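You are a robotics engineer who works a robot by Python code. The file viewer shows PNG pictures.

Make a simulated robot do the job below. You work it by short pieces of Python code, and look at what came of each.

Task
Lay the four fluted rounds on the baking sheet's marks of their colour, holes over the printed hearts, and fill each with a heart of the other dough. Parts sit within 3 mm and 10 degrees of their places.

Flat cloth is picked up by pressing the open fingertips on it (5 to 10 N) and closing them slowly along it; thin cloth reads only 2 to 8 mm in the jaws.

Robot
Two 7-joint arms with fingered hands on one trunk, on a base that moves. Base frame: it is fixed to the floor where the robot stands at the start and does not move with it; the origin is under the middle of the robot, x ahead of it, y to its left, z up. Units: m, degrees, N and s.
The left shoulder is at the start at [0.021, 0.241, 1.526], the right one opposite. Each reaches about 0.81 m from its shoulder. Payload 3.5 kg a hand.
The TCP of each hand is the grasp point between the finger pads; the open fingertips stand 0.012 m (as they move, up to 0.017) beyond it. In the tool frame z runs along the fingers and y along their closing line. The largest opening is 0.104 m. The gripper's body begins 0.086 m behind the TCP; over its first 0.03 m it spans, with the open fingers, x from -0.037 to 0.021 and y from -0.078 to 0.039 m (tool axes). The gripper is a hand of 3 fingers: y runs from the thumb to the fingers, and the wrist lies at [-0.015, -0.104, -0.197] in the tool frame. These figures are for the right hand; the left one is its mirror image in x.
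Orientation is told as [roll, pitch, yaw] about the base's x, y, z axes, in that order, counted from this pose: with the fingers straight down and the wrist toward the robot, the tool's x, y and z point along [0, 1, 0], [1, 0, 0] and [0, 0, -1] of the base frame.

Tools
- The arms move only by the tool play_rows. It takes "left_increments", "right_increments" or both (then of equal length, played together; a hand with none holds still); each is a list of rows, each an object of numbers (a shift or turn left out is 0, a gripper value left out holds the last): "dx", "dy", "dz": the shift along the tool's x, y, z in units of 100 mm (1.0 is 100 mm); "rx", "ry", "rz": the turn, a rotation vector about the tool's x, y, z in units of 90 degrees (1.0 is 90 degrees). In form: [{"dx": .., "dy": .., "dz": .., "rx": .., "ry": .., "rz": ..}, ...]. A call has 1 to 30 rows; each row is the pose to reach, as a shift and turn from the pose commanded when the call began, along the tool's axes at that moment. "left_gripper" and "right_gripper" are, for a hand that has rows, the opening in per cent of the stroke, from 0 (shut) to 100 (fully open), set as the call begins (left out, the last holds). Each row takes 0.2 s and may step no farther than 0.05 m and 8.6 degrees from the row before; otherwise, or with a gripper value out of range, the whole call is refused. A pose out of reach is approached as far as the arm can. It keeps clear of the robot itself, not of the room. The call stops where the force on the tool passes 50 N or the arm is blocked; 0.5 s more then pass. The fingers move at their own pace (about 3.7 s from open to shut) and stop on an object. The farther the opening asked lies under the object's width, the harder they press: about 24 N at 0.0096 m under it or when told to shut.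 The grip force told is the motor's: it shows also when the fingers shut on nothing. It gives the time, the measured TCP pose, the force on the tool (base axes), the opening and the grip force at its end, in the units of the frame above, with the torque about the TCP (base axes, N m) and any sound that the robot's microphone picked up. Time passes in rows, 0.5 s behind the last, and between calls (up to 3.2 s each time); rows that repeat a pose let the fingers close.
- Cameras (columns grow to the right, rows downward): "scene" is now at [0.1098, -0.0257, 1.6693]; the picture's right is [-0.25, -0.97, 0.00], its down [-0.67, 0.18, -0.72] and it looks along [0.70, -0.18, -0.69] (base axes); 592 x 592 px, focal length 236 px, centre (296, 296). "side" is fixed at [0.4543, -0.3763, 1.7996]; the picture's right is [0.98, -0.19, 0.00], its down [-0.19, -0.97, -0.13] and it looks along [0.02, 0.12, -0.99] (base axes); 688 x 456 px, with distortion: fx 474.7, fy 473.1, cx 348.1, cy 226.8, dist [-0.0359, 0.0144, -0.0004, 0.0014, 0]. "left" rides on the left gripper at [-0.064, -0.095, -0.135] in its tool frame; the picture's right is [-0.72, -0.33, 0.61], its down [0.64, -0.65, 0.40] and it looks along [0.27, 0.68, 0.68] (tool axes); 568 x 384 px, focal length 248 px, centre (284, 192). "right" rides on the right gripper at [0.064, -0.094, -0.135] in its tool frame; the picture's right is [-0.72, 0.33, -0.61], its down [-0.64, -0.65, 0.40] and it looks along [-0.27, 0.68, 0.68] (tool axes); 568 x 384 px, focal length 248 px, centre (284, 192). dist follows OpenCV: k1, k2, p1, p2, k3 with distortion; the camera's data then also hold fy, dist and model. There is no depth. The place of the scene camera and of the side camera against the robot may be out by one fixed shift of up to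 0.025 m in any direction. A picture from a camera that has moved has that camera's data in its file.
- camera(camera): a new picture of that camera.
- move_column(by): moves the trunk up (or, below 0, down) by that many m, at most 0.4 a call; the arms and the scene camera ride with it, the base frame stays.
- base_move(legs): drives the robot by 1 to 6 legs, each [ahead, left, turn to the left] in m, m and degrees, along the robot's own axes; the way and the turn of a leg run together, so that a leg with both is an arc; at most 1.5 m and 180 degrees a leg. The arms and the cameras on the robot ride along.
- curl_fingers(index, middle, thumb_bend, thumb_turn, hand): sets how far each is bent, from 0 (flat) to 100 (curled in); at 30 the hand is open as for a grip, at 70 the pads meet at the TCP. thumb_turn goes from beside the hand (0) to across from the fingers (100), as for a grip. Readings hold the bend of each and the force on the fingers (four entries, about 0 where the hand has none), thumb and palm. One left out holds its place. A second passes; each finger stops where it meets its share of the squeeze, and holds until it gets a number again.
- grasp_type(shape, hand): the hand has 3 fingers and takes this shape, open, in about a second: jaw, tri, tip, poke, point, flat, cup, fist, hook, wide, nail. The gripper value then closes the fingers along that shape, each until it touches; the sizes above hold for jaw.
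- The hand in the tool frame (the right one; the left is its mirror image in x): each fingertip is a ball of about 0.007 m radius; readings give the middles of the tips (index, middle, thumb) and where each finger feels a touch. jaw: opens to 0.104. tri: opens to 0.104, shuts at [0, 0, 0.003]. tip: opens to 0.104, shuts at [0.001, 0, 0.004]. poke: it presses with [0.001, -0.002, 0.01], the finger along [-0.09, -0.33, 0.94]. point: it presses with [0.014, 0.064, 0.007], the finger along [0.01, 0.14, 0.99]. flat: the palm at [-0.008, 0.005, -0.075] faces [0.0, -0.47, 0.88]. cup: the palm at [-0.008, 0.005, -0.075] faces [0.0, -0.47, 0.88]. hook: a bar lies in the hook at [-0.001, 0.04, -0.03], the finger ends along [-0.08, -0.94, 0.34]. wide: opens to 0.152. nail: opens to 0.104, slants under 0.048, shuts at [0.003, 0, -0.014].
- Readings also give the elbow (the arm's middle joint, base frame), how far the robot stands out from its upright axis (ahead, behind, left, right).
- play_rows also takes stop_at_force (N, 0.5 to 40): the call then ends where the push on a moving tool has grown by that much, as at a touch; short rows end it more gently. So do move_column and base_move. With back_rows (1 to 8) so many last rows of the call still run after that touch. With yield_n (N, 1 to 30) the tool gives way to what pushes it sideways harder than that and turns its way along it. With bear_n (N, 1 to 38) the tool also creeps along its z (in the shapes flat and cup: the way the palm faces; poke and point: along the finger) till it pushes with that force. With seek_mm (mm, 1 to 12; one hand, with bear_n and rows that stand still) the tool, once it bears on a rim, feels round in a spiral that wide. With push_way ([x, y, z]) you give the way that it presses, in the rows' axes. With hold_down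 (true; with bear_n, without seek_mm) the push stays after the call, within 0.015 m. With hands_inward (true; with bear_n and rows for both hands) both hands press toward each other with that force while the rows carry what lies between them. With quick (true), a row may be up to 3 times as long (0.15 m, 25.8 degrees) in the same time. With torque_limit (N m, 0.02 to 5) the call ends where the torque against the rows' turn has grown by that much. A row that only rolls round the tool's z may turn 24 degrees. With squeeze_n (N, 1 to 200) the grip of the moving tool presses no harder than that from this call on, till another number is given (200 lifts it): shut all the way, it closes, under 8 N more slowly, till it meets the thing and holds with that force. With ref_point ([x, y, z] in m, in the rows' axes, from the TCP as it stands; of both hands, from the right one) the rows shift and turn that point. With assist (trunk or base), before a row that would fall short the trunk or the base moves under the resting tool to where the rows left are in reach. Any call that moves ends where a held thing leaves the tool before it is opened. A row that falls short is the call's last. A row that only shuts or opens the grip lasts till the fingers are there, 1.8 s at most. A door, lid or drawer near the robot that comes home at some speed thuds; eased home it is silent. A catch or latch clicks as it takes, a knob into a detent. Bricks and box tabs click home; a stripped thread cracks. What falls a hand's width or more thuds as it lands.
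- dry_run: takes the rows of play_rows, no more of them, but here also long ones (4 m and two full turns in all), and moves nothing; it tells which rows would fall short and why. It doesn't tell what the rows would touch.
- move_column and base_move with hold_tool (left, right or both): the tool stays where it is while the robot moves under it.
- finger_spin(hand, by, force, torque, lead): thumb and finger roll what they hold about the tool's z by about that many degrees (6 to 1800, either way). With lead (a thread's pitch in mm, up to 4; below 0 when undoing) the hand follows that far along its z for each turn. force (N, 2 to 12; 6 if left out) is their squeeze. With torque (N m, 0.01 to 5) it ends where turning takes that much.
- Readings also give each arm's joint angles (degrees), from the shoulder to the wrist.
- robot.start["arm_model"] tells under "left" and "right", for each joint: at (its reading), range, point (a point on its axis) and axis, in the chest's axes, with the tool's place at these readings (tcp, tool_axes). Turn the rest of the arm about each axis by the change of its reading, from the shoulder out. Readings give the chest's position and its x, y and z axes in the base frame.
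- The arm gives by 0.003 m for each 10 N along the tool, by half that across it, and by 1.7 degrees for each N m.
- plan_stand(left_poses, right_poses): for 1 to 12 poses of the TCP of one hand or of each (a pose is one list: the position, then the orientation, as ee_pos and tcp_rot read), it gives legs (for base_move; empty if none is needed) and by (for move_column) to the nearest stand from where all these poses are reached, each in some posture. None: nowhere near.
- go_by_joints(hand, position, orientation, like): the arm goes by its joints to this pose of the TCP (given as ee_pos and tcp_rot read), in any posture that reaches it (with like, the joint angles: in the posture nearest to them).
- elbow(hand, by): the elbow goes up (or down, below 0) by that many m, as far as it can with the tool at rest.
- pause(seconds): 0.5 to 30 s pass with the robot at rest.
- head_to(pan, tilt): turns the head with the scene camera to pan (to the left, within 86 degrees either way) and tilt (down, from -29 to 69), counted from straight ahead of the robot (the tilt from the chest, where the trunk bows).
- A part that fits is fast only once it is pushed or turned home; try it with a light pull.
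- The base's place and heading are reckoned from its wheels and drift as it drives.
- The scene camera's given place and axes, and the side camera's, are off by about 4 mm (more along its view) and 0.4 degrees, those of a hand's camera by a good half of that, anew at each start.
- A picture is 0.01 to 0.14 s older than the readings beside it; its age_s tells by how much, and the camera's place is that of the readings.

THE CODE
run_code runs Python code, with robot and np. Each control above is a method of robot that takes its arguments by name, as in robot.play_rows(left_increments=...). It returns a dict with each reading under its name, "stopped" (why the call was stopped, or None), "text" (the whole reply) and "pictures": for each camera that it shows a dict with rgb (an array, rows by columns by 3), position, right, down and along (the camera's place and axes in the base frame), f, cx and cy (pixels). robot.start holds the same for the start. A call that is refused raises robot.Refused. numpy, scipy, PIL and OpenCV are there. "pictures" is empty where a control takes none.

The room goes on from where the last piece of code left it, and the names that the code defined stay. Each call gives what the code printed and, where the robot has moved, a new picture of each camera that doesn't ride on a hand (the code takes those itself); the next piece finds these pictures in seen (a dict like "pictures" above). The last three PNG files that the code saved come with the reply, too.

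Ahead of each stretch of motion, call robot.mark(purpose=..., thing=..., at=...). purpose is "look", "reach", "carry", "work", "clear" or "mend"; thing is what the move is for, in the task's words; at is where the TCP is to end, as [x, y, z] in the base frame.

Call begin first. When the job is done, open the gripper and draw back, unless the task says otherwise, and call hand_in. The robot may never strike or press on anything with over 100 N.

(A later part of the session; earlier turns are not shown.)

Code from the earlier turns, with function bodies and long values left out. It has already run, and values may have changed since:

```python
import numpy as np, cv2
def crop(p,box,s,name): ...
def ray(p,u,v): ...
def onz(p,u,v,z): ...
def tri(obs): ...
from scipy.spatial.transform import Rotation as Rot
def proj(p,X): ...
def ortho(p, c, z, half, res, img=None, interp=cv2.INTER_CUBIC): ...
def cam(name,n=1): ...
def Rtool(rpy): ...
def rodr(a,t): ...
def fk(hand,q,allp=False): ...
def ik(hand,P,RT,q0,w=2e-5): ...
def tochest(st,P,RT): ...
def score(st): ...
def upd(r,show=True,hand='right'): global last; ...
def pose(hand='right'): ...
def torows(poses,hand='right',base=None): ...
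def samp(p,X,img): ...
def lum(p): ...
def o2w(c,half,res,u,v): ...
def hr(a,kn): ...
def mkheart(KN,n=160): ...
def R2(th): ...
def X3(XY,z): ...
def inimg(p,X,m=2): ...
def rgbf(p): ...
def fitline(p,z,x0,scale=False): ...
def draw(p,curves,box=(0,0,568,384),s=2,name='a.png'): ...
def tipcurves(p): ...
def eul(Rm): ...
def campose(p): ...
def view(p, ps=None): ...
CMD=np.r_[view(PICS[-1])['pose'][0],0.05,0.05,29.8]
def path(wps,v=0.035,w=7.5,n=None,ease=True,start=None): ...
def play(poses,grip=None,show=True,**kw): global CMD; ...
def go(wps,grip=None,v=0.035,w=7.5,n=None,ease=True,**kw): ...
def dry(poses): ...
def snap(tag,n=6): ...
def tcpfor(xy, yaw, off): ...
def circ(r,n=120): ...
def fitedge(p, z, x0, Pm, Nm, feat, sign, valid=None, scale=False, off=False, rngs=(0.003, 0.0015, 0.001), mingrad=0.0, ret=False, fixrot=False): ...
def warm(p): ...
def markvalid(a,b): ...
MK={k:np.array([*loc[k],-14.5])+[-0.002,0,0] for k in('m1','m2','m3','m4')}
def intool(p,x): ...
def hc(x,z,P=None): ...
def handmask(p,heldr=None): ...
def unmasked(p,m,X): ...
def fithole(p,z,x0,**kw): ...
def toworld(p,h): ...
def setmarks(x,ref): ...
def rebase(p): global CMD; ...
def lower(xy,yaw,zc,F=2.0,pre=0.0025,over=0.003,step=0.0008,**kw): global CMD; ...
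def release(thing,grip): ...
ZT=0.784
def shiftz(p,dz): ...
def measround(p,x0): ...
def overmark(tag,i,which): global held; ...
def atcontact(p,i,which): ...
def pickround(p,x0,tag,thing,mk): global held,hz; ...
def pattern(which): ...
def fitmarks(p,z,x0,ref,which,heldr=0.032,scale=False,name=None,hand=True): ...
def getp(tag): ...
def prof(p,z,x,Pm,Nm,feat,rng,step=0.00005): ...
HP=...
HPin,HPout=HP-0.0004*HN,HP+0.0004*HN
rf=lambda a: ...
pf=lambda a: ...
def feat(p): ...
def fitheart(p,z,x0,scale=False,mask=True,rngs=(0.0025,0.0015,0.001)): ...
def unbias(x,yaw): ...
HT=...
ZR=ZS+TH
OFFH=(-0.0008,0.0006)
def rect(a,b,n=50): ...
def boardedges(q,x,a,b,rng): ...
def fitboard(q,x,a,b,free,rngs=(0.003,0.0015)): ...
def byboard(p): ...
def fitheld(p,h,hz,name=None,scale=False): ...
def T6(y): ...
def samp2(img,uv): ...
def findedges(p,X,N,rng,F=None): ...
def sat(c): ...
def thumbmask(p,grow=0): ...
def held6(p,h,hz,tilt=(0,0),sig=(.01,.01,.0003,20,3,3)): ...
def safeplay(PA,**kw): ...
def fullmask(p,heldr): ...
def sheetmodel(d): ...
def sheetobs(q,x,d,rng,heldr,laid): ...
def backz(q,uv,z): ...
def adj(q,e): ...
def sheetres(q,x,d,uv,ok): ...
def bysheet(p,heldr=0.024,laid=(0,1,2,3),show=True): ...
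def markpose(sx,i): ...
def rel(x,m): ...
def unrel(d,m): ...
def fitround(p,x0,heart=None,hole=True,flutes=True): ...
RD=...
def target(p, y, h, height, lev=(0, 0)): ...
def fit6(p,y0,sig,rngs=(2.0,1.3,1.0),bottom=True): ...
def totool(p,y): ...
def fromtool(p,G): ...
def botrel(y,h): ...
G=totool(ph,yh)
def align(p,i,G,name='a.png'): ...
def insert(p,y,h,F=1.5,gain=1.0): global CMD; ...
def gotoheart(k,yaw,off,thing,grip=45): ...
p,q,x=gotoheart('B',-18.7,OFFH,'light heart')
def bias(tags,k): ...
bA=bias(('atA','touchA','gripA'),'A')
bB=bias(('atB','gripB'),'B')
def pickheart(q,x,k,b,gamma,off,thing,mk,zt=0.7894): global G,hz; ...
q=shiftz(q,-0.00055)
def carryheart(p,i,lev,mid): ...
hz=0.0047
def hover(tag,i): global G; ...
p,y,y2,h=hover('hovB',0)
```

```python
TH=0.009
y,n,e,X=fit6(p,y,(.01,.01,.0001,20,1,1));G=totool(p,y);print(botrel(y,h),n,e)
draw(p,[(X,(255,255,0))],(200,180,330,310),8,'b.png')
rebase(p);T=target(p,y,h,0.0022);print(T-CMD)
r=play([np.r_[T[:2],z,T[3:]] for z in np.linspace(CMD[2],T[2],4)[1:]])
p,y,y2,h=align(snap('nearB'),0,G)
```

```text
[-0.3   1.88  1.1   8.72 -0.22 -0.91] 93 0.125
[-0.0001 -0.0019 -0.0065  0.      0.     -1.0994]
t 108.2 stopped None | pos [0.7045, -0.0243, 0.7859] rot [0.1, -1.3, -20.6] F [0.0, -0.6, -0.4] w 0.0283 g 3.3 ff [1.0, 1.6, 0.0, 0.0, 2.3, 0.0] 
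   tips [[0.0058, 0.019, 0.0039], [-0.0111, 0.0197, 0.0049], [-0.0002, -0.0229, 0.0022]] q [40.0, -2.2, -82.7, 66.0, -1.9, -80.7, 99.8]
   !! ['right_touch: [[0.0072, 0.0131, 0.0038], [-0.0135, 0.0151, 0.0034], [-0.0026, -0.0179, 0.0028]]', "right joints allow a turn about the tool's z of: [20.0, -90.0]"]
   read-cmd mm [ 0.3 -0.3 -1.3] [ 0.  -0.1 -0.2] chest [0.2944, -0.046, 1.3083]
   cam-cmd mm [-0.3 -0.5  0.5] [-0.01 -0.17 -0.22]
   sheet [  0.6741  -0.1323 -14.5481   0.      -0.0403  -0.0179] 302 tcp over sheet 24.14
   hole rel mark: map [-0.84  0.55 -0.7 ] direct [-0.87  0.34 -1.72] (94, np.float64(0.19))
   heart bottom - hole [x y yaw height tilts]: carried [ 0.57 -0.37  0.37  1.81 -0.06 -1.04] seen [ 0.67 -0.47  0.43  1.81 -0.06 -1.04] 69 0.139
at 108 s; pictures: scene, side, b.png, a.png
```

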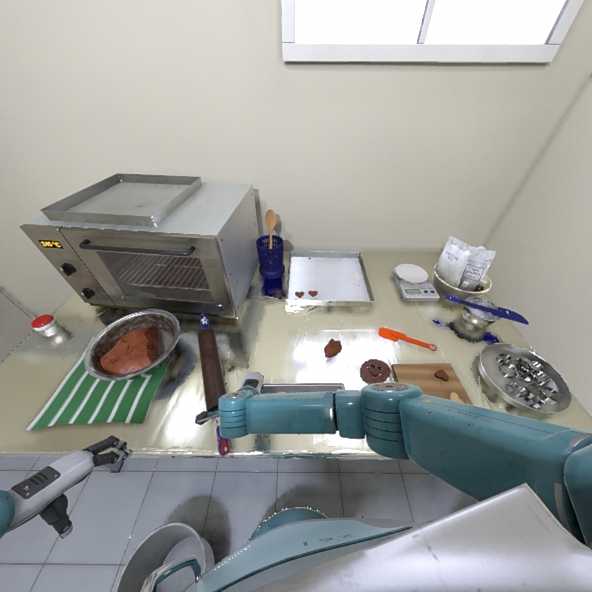

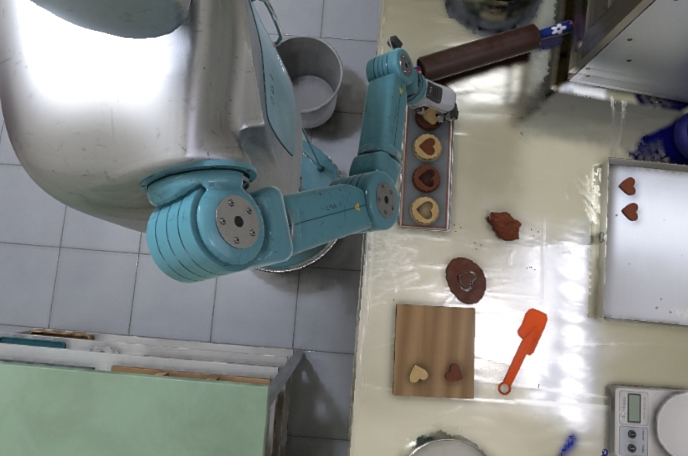

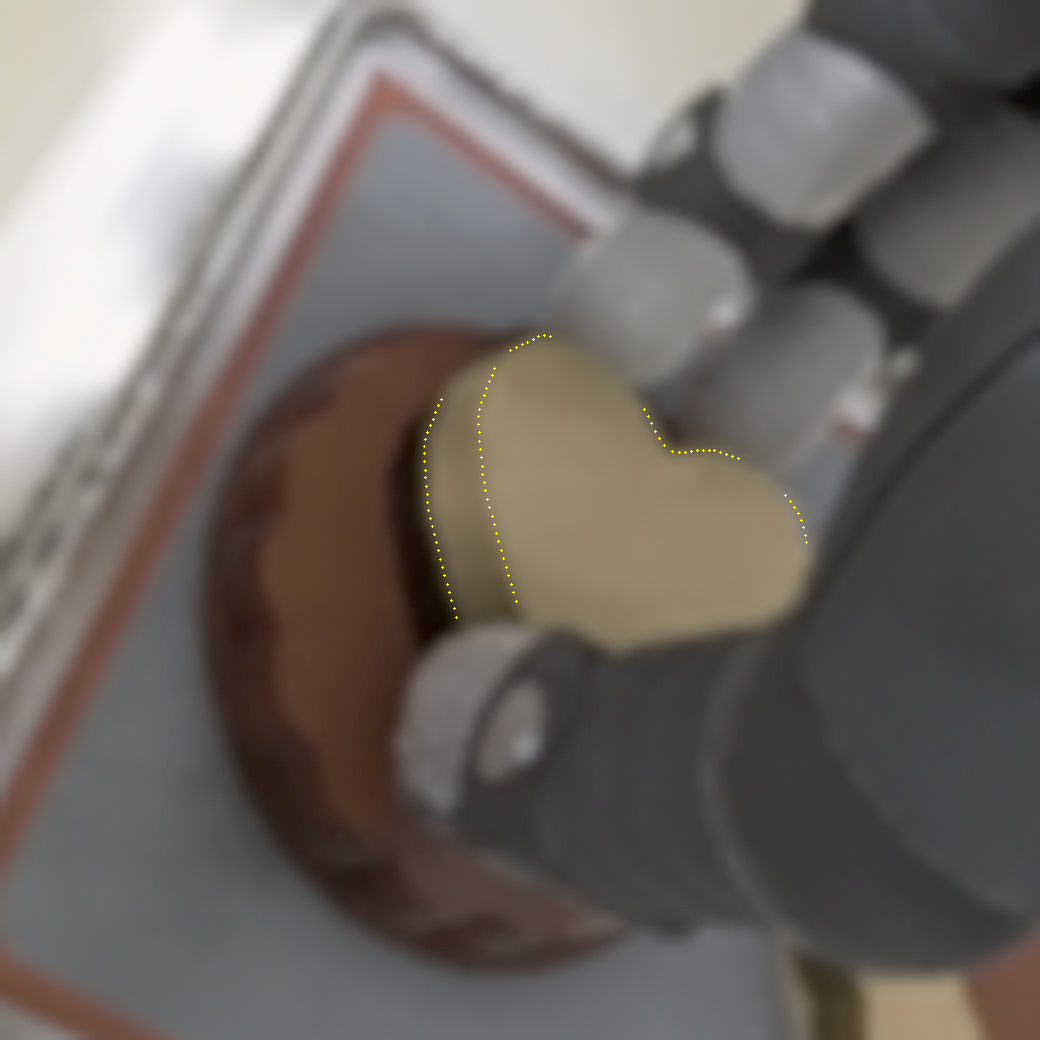

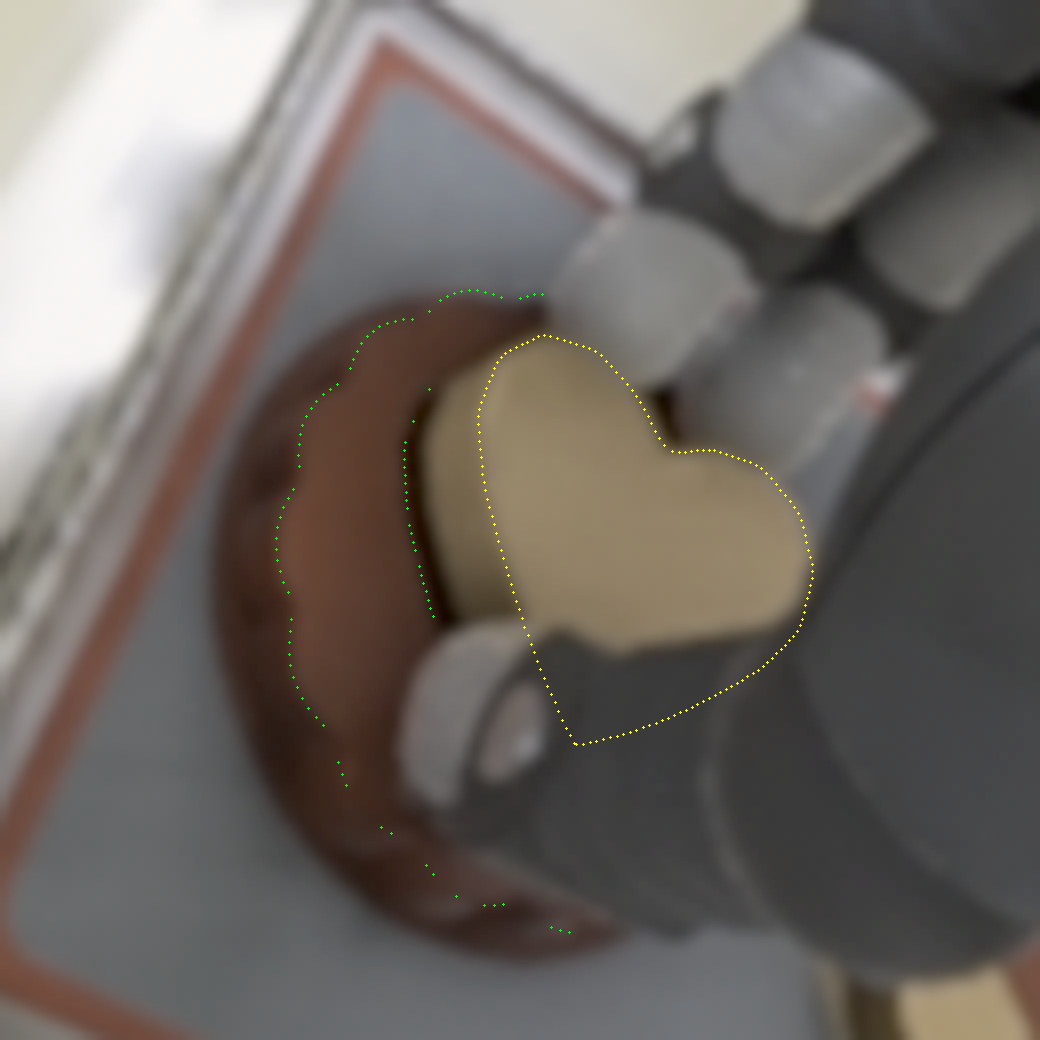

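```python
r=insert(p,(y+y2)/2,h,gain=0.9)
p,y,y2,h=align(snap('inB'),0,G);draw(p,[],(200,180,330,310),8,'b.png')
```

```text
t 109.4 stopped stopped in row 3 (right hand): the force on the tool changed by as much as was asked; the commanded pose now lies on the row's line, as far along as the tool got | pos [0.7034, -0.0238, 0.7855] rot [0.1, -1.3, -21.0] F [-0.3, 0.8, 1.0] w 0.0285 g 3.0 ff [1.1, 1.7, 0.0, 0.0, 3.2, 0.0] 
   tips [[0.0058, 0.019, 0.0039], [-0.0111, 0.0197, 0.0049], [-0.0002, -0.0229, 0.0022]] q [41.1, -2.3, -84.8, 65.7, -0.2, -80.8, 101.5]
   !! ['right_touch: [[0.007, 0.0131, 0.004], [-0.0129, 0.0149, 0.0046], [-0.0013, -0.0188, 0.0049]]', "right joints allow a turn about the tool's z of: [20.0, -90.0]", "stopped in row 3 (right hand): the force on the tool changed by as much as was asked; the commanded pose now lies on the row's line, as far along as the tool got"]
   read-cmd mm [-0.4  0.1  4. ] [ 0.  -0.1 -0. ] chest [0.2943, -0.046, 1.3085]
   cam-cmd mm [ 0.6 -0.   0.4] [-0.   -0.07  0.03]
   sheet [  0.675   -0.1319 -14.5682   0.0002  -0.0504  -0.0107] 297 tcp over sheet 23.17
   hole rel mark: map [-0.84  0.55 -0.7 ] direct [-0.94  0.65 -0.85] (89, np.float64(0.18))
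   heart bottom - hole [x y yaw height tilts]: carried [-0.6  -0.76 -0.43  0.85 -0.06 -0.99] seen [-0.46 -0.87 -0.75  0.85 -0.06 -0.99] 68 0.183
at 109 s; pictures: scene, side, a.png, b.png
```

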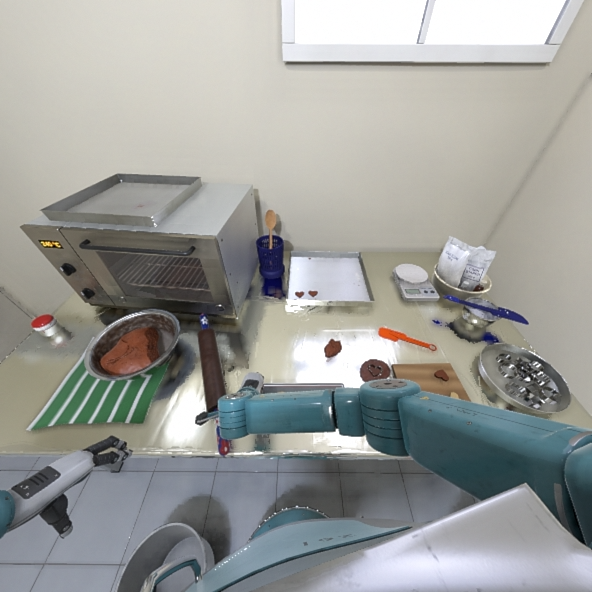

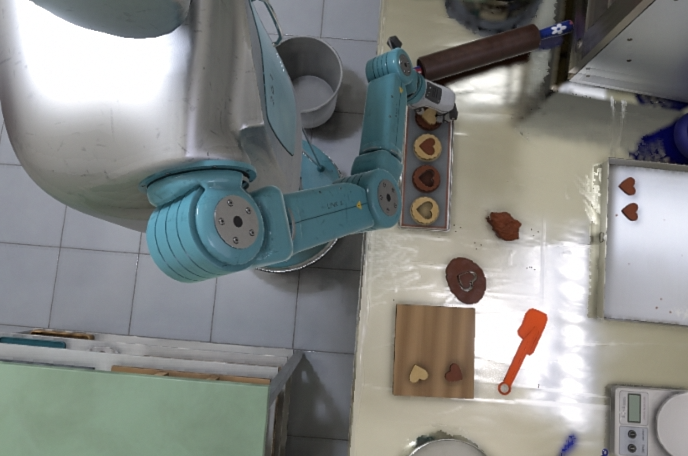

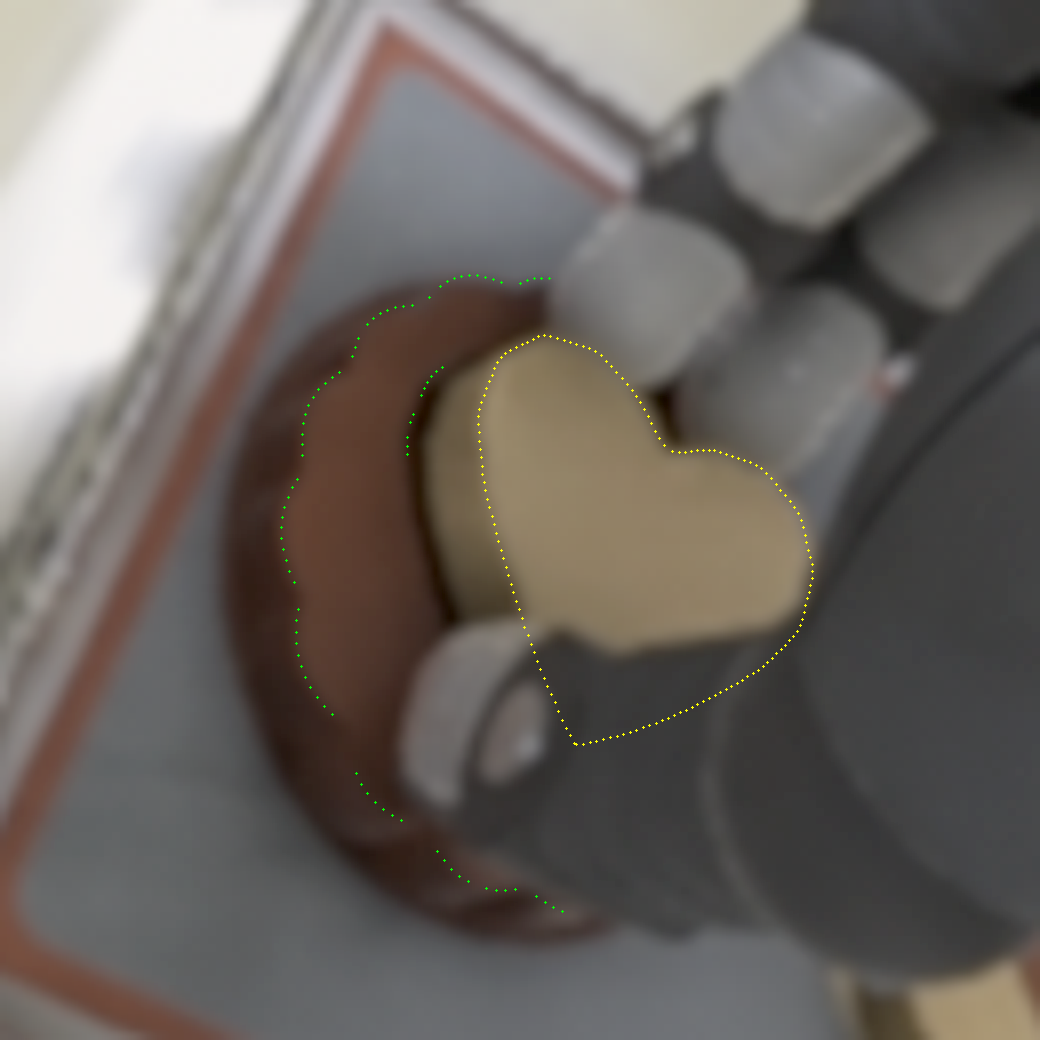

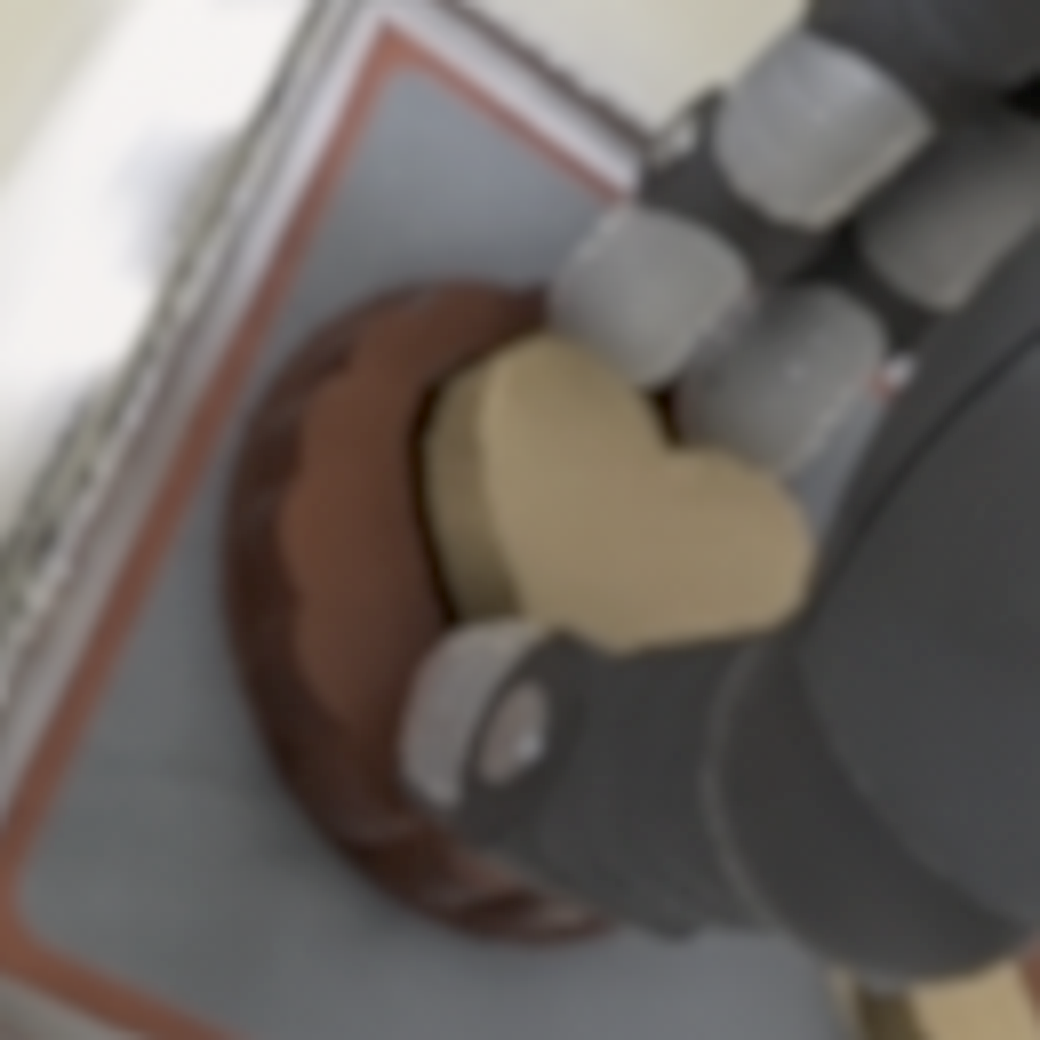

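```python
rebase(p);T=target(p,(y+y2)/2,h,0.0009);print(T-CMD)
r=play([T])
p,y,y2,h=align(snap('inB2'),0,G);draw(p,[],(200,180,330,310),8,'b.png')
```

```text
[ 0.0007  0.0007  0.0001 -0.      0.      0.5911]
t 109.8 stopped None | pos [0.7033, -0.0229, 0.7862] rot [0.2, -1.3, -20.4] F [0.0, 0.2, -0.3] w 0.0285 g 2.3 ff [1.0, 1.7, 0.0, 0.1, 2.9, 0.0] 
   tips [[0.0058, 0.019, 0.0039], [-0.0111, 0.0197, 0.0049], [-0.0002, -0.0229, 0.0022]] q [41.2, -2.3, -84.9, 65.7, -0.1, -80.5, 101.2]
   !! ['right_touch: [[0.0064, 0.0132, 0.0038], [-0.0128, 0.0153, 0.0043], [-0.0019, -0.0192, 0.0037]]', "right joints allow a turn about the tool's z of: [20.0, -90.0]"]
   read-cmd mm [-1.3  0.3  0.3] [ 0.1 -0.1 -0. ] chest [0.2943, -0.046, 1.3085]
   cam-cmd mm [-2.2 -0.2  0.6] [ 0.04 -0.09 -0.15]
   sheet [  0.6739  -0.1323 -14.5628  -0.0004  -0.0926  -0.0008] 294 tcp over sheet 23.24
   hole rel mark: map [-0.84  0.55 -0.7 ] direct [-0.99  0.73 -0.66] (67, np.float64(0.18))
   heart bottom - hole [x y yaw height tilts]: carried [-0.73  0.31 -0.02  0.91 -0.03 -0.99] seen [-0.6   0.24 -0.83  0.91 -0.03 -0.99] 69 0.179
at 110 s; pictures: scene, side, a.png, b.png
```

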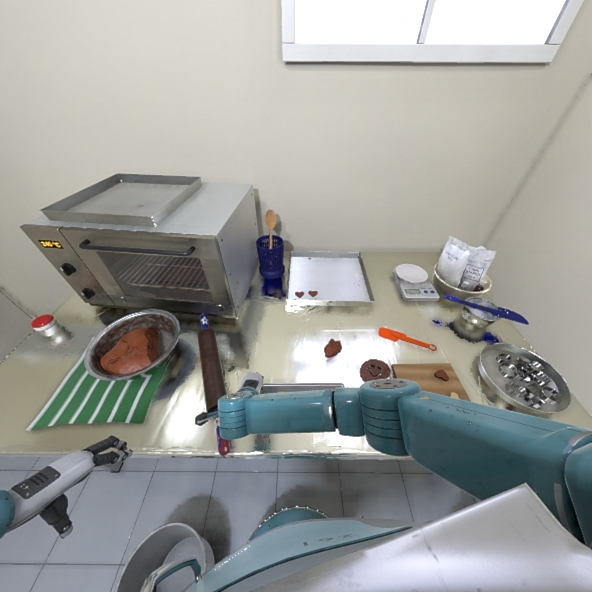

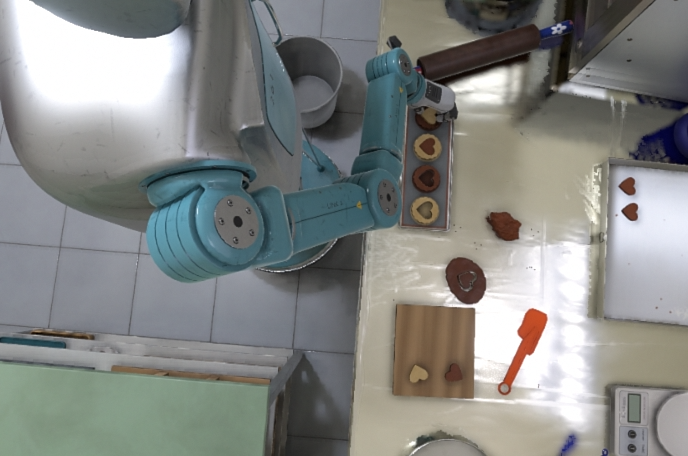

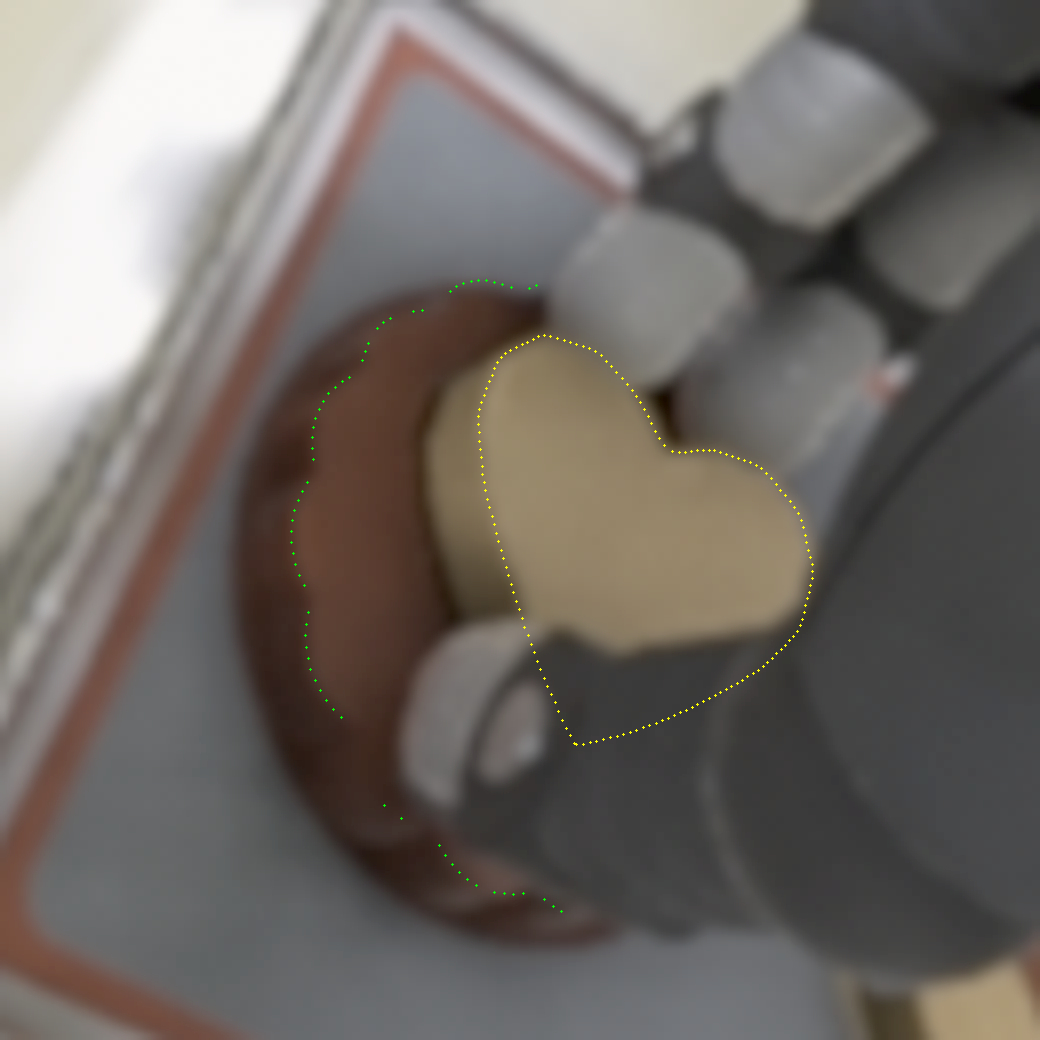

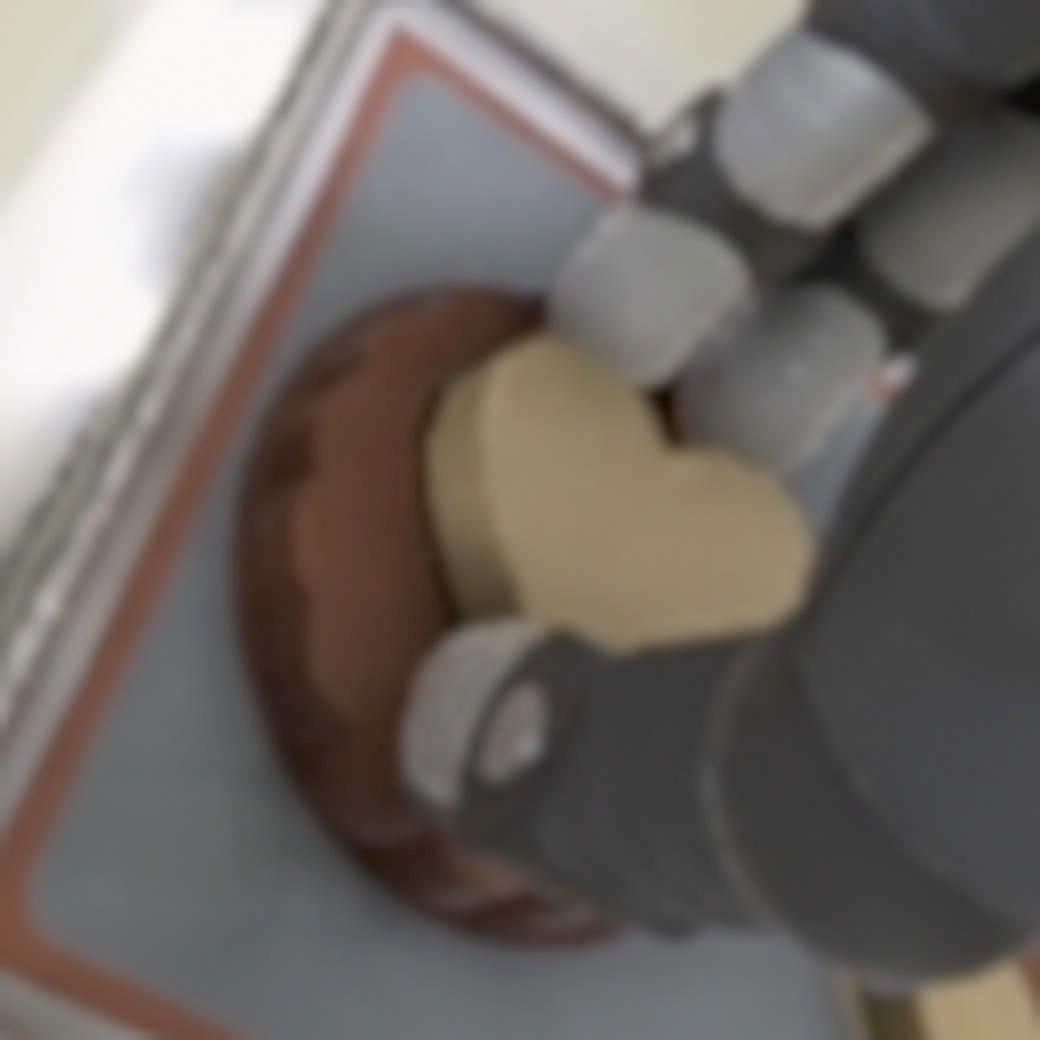

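```python
d=R2(h[2])@[0.00055,-0.0001]
r=play([CMD+[d[0],d[1],0,0,0,0]])
p,y,y2,h=align(snap('inB3'),0,G);draw(p,[],(200,180,330,310),8,'b.png')
```

```text
t 110.2 stopped None | pos [0.7048, -0.0237, 0.7846] rot [0.1, -1.3, -20.4] F [0.6, -0.1, 0.4] w 0.0285 g 3.1 ff [0.9, 1.7, 0.0, 0.0, 2.8, 0.0] 
   tips [[0.0058, 0.019, 0.0039], [-0.0111, 0.0197, 0.0049], [-0.0002, -0.0229, 0.0022]] q [41.2, -2.3, -84.8, 65.5, -0.1, -80.4, 101.1]
   !! ['right_touch: [[0.0064, 0.0126, 0.0034], [-0.0127, 0.0152, 0.0029], [-0.002, -0.0185, 0.0034]]', "right joints allow a turn about the tool's z of: [20.0, -90.0]"]
   read-cmd mm [-0.3 -0.3 -1.3] [ 0.  -0.1 -0. ] chest [0.2943, -0.046, 1.3085]
   cam-cmd mm [-1.3  0.3 -0.4] [ 0.05 -0.2  -0.09]
   sheet [  0.6743  -0.1322 -14.5232   0.0008  -0.0685   0.0024] 295 tcp over sheet 23.16
   hole rel mark: map [-0.84  0.55 -0.7 ] direct [-1.1   0.59 -1.26] (65, np.float64(0.23))
   heart bottom - hole [x y yaw height tilts]: carried [ 0.46  0.3   0.27  0.84 -0.06 -1.04] seen [ 0.61  0.24 -0.29  0.84 -0.06 -1.04] 70 0.149
at 110 s; pictures: scene, side, a.png, b.png
```

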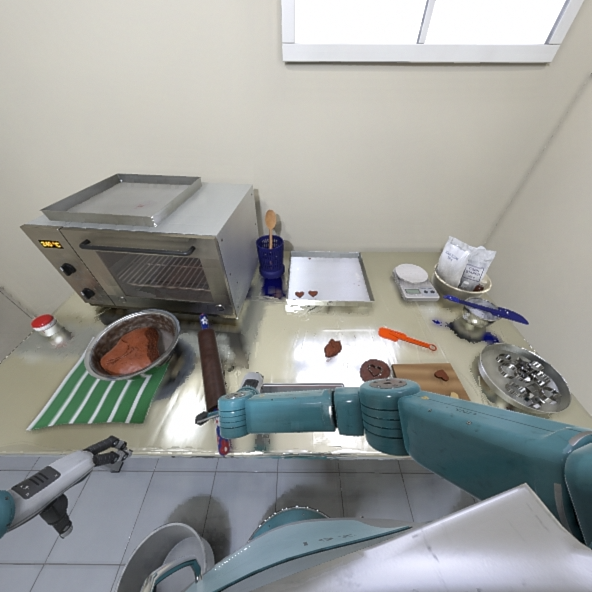

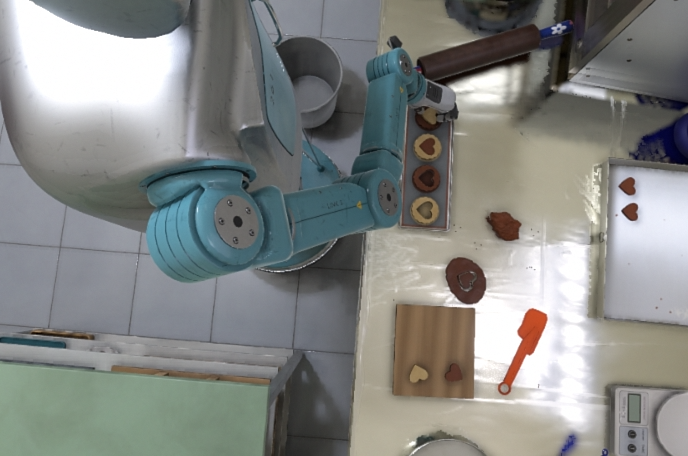

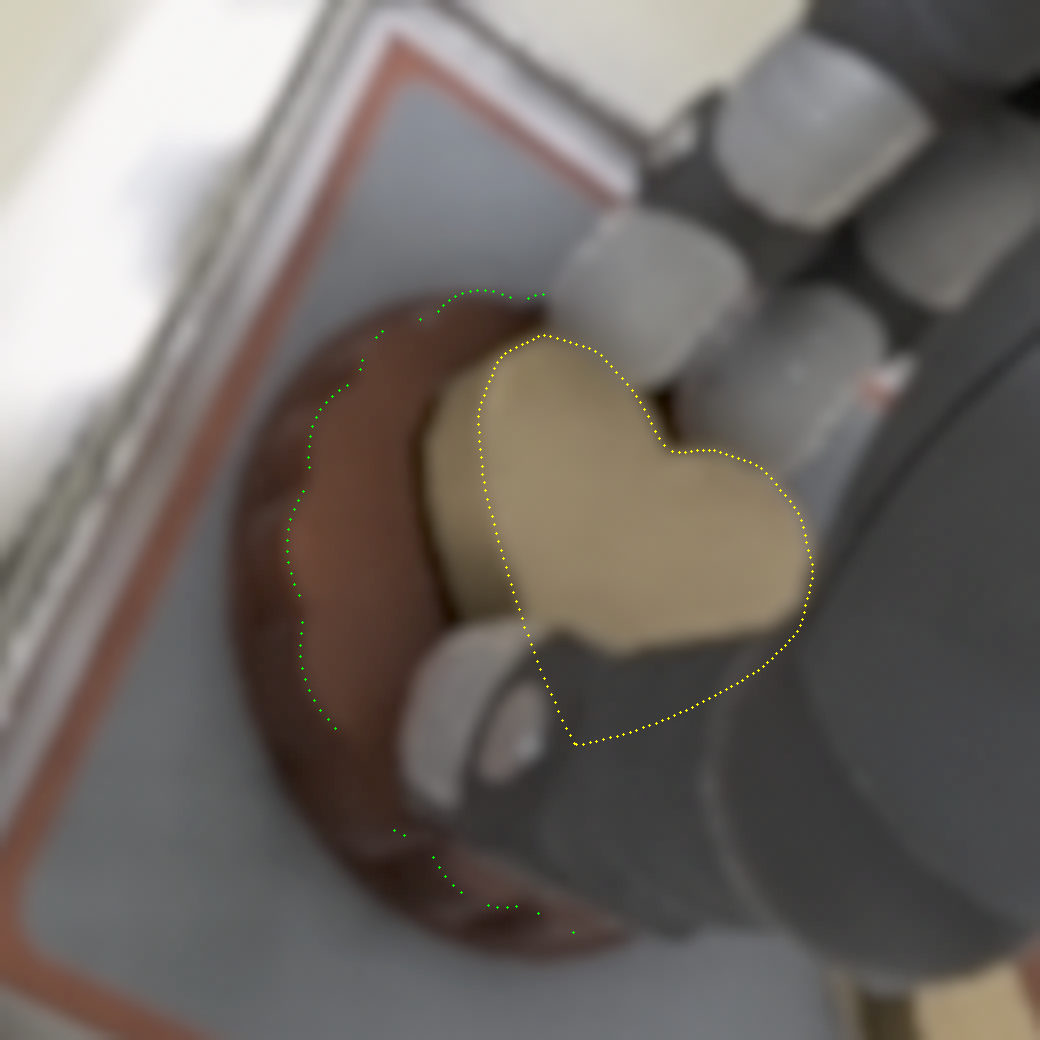

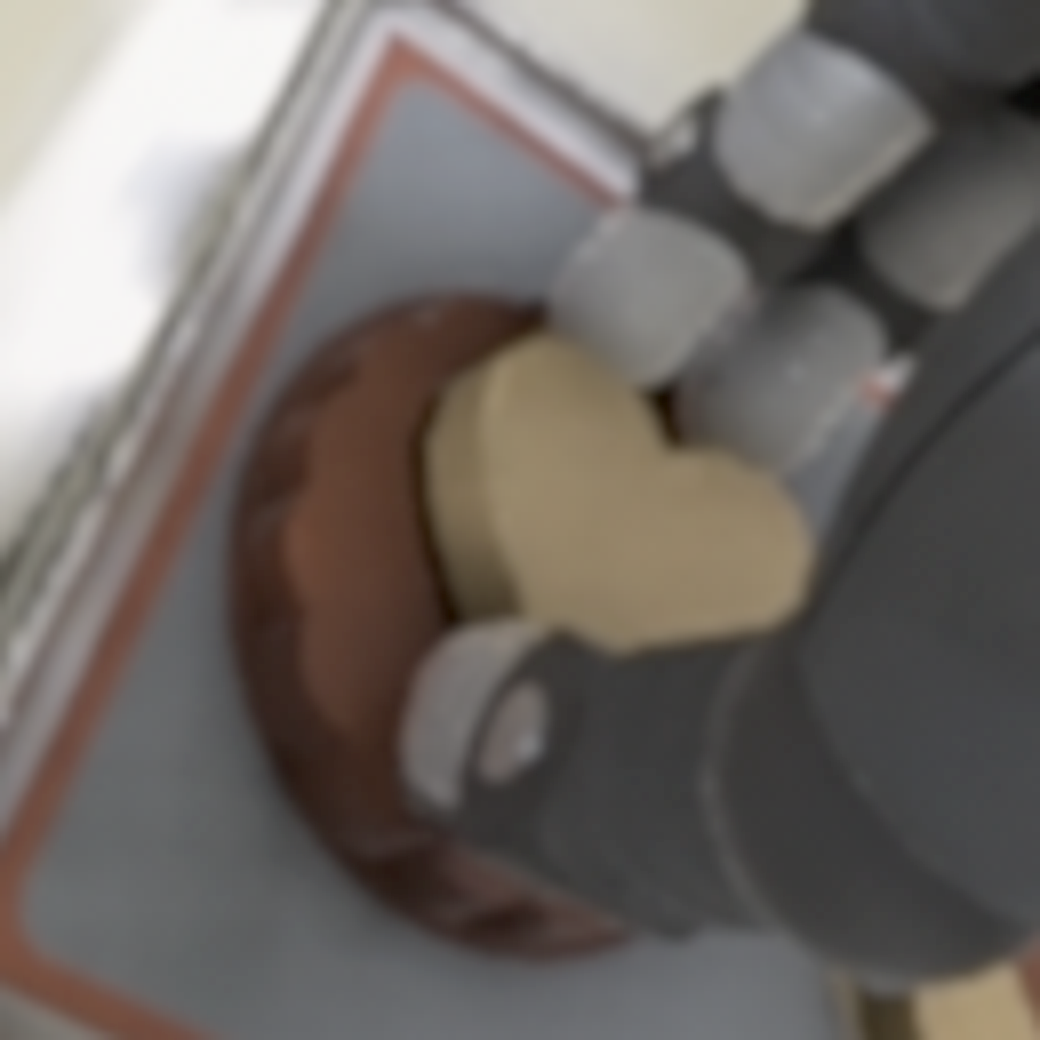

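```python
p,y,y2,h=align(snap('inB4',12),0,G)
```

```text
cam-cmd mm [-1.3  0.3 -0.4] [ 0.05 -0.2  -0.09]
   sheet [  0.6743  -0.1322 -14.5289   0.0007  -0.0942  -0.0022] 294 tcp over sheet 23.07
   hole rel mark: map [-0.84  0.55 -0.7 ] direct [-1.22  0.57 -1.18] (67, np.float64(0.21))
   heart bottom - hole [x y yaw height tilts]: carried [ 0.52  0.3   0.24  0.74 -0.08 -1.04] seen [ 0.67  0.25 -0.39  0.74 -0.08 -1.04] 70 0.137
at 110 s; pictures: a.png
```

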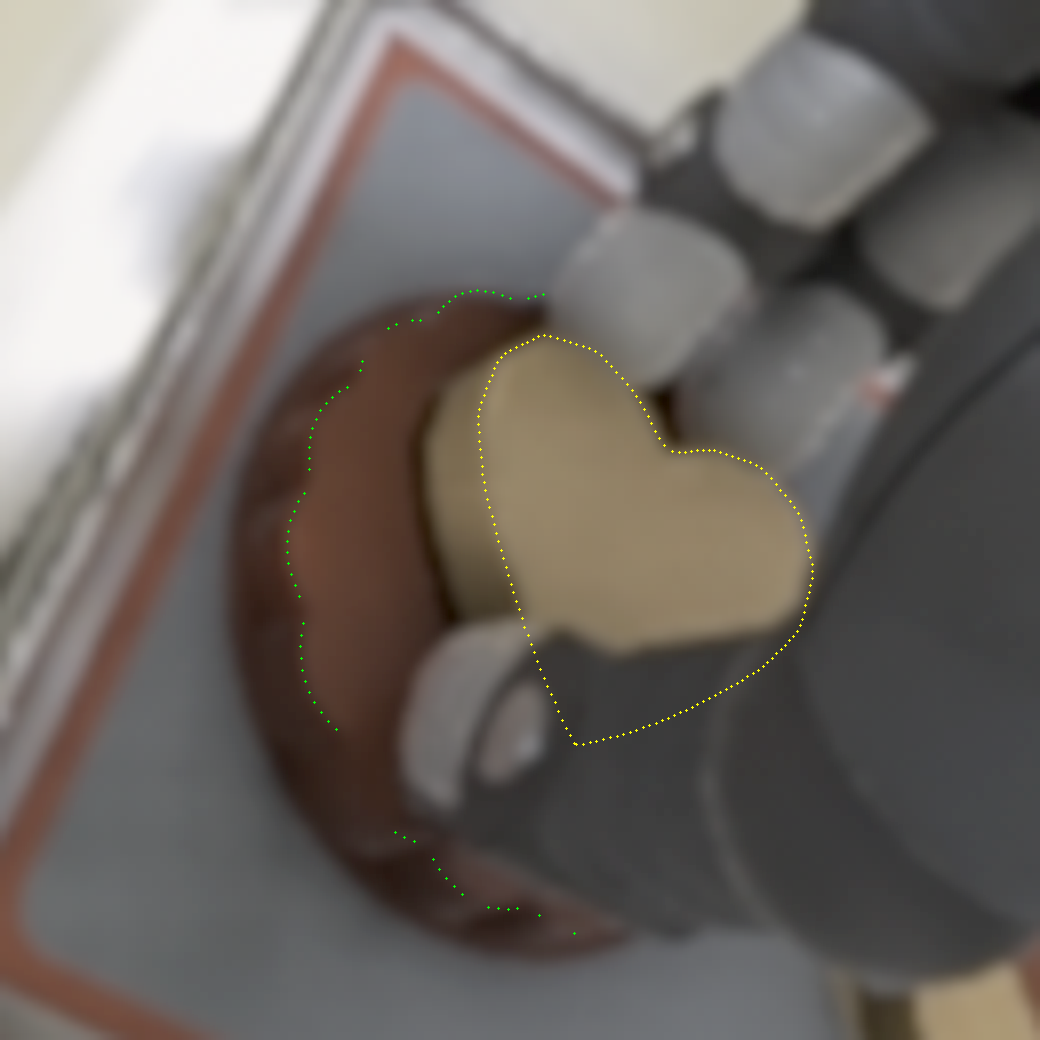

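```python
d=R2(h[2])@[-0.0004,-0.0001]
r=play([CMD+[d[0],d[1],0,0,0,0]])
p,y,y2,h=align(snap('inB5'),0,G);e=botrel((y+y2)/2,h);print(e)
def afterrel(tag,i):
    p,sx=bysheet(snap(tag));m=markpose(sx,i);a=fitround(p,unrel(RD[i],m),hole=False);print('round',rel(a[0],m).round(2),a[1:3])
    draw(p,[],(200,180,330,310),8);draw(p,[(hc(a[0],ZR,HP),(255,255,0)),(a[3],(0,255,0))],(200,180,330,310),8,'b.png');return p
if -0.62<e[0]<0.35 and abs(e[1])<0.45:
    r=release('light heart',39);p=afterrel('relB',0)
```

```text
t 110.5 stopped None | pos [0.7049, -0.0237, 0.7846] rot [0.2, -1.3, -20.4] F [-0.4, 0.7, -0.2] w 0.0285 g 3.4 ff [0.9, 1.8, 0.1, 0.0, 2.6, 0.0] 
   tips [[0.0058, 0.019, 0.0039], [-0.0111, 0.0197, 0.0049], [-0.0002, -0.0229, 0.0022]] q [41.2, -2.3, -84.8, 65.5, -0.1, -80.4, 101.1]
   !! ['right_touch: [[0.0066, 0.0131, 0.0039], [-0.0139, 0.0153, 0.0042], [-0.0036, -0.0179, 0.0045]]', "right joints allow a turn about the tool's z of: [20.0, -90.0]"]
   read-cmd mm [ 0.2 -0.3 -1.3] [ 0.1 -0.1 -0. ] chest [0.2943, -0.046, 1.3085]
   cam-cmd mm [-0.7  0.4 -0.3] [ 0.06 -0.2  -0.09]
   sheet [  0.6744  -0.1322 -14.5373   0.0008  -0.1196  -0.0049] 295 tcp over sheet 23.15
   hole rel mark: map [-0.84  0.55 -0.7 ] direct [-1.08  0.61 -1.04] (68, np.float64(0.25))
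   heart bottom - hole [x y yaw height tilts]: carried [ 0.49  0.35  0.18  0.83 -0.05 -1.05] seen [ 0.63  0.3  -0.41  0.83 -0.05 -1.05] 69 0.137
[ 0.56  0.33 -0.12  0.83 -0.05 -1.05]
at 111 s; pictures: scene, side, a.png
```

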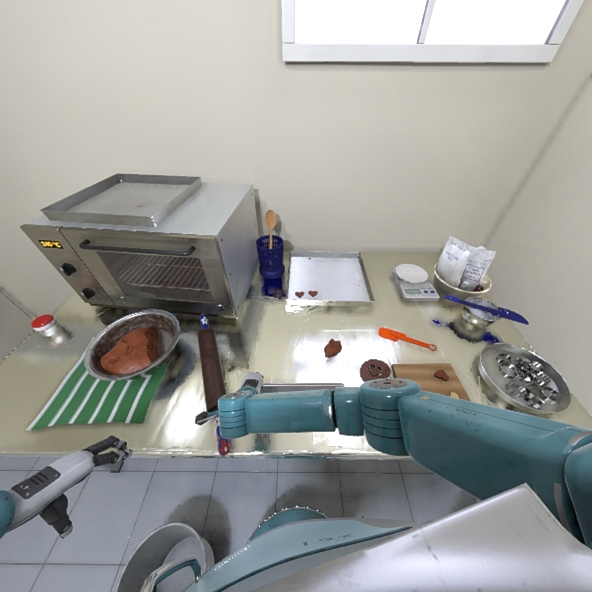

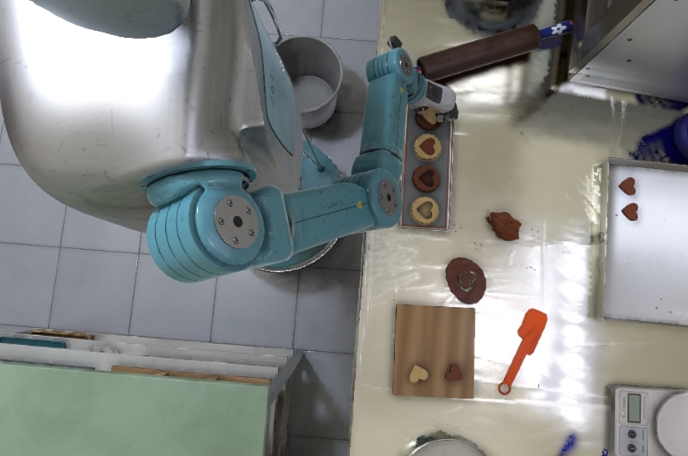

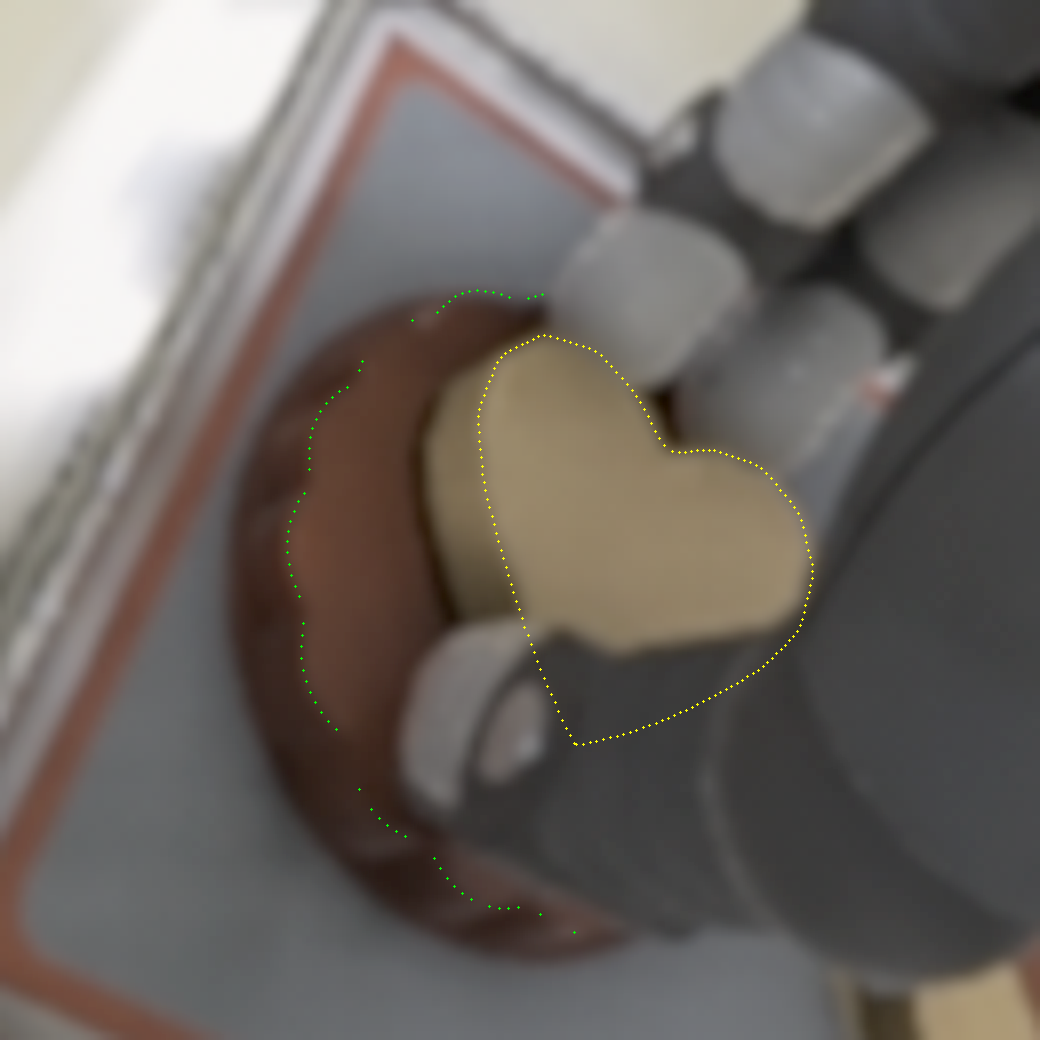

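```python
rebase(p);ym=(y+y2)/2;T=target(p,ym,unrel([0.25,0.2,0],h),0.0004,(0,1.0));print(T-CMD)
r=play([T])
p,y,y2,h=align(snap('inB6'),0,G);e=botrel((y+y2)/2,h);print(e)
if -0.75<e[0]<0.35 and abs(e[1])<0.5 and abs(e[1])-e[0]<1.05:
    r=release('light heart',39);p=afterrel('relB',0)
```

```text
[-0.0001 -0.0001 -0.0005 -0.0857  0.9963  0.1172]
t 111.0 stopped None | pos [0.7039, -0.0232, 0.7846] rot [0.0, -0.3, -20.4] F [0.1, -0.1, 0.9] w 0.0285 g 3.6 ff [1.1, 1.9, 0.0, 0.0, 3.5, 0.0] 
   tips [[0.0058, 0.019, 0.0039], [-0.0111, 0.0197, 0.0049], [-0.0002, -0.0229, 0.0022]] q [41.3, -2.3, -84.3, 65.5, 0.9, -80.2, 100.4]
   !! ['right_touch: [[0.0072, 0.0135, 0.0044], [-0.0133, 0.0154, 0.005], [-0.0009, -0.0193, 0.0047]]', "right joints allow a turn about the tool's z of: [20.0, -80.0]"]
   read-cmd mm [-0.4  0.3 -0.8] [-0.  -0.1 -0.1] chest [0.2943, -0.046, 1.3085]
   cam-cmd mm [-1.3  0.4  0.7] [-0.02 -0.04 -0.09]
   sheet [  0.6746  -0.1325 -14.5448  -0.      -0.0338  -0.0015] 293 tcp over sheet 22.61
   hole rel mark: map [-0.84  0.55 -0.7 ] direct [-1.07  0.77 -0.24] (75, np.float64(0.15))
   heart bottom - hole [x y yaw height tilts]: carried [-1.12  0.49 -0.18  0.32 -0.05  0.04] seen [-0.88  0.39 -0.4   0.32 -0.05  0.04] 68 0.123
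[-1.    0.44 -0.29  0.32 -0.05  0.04]
at 111 s; pictures: scene, side, a.png
```

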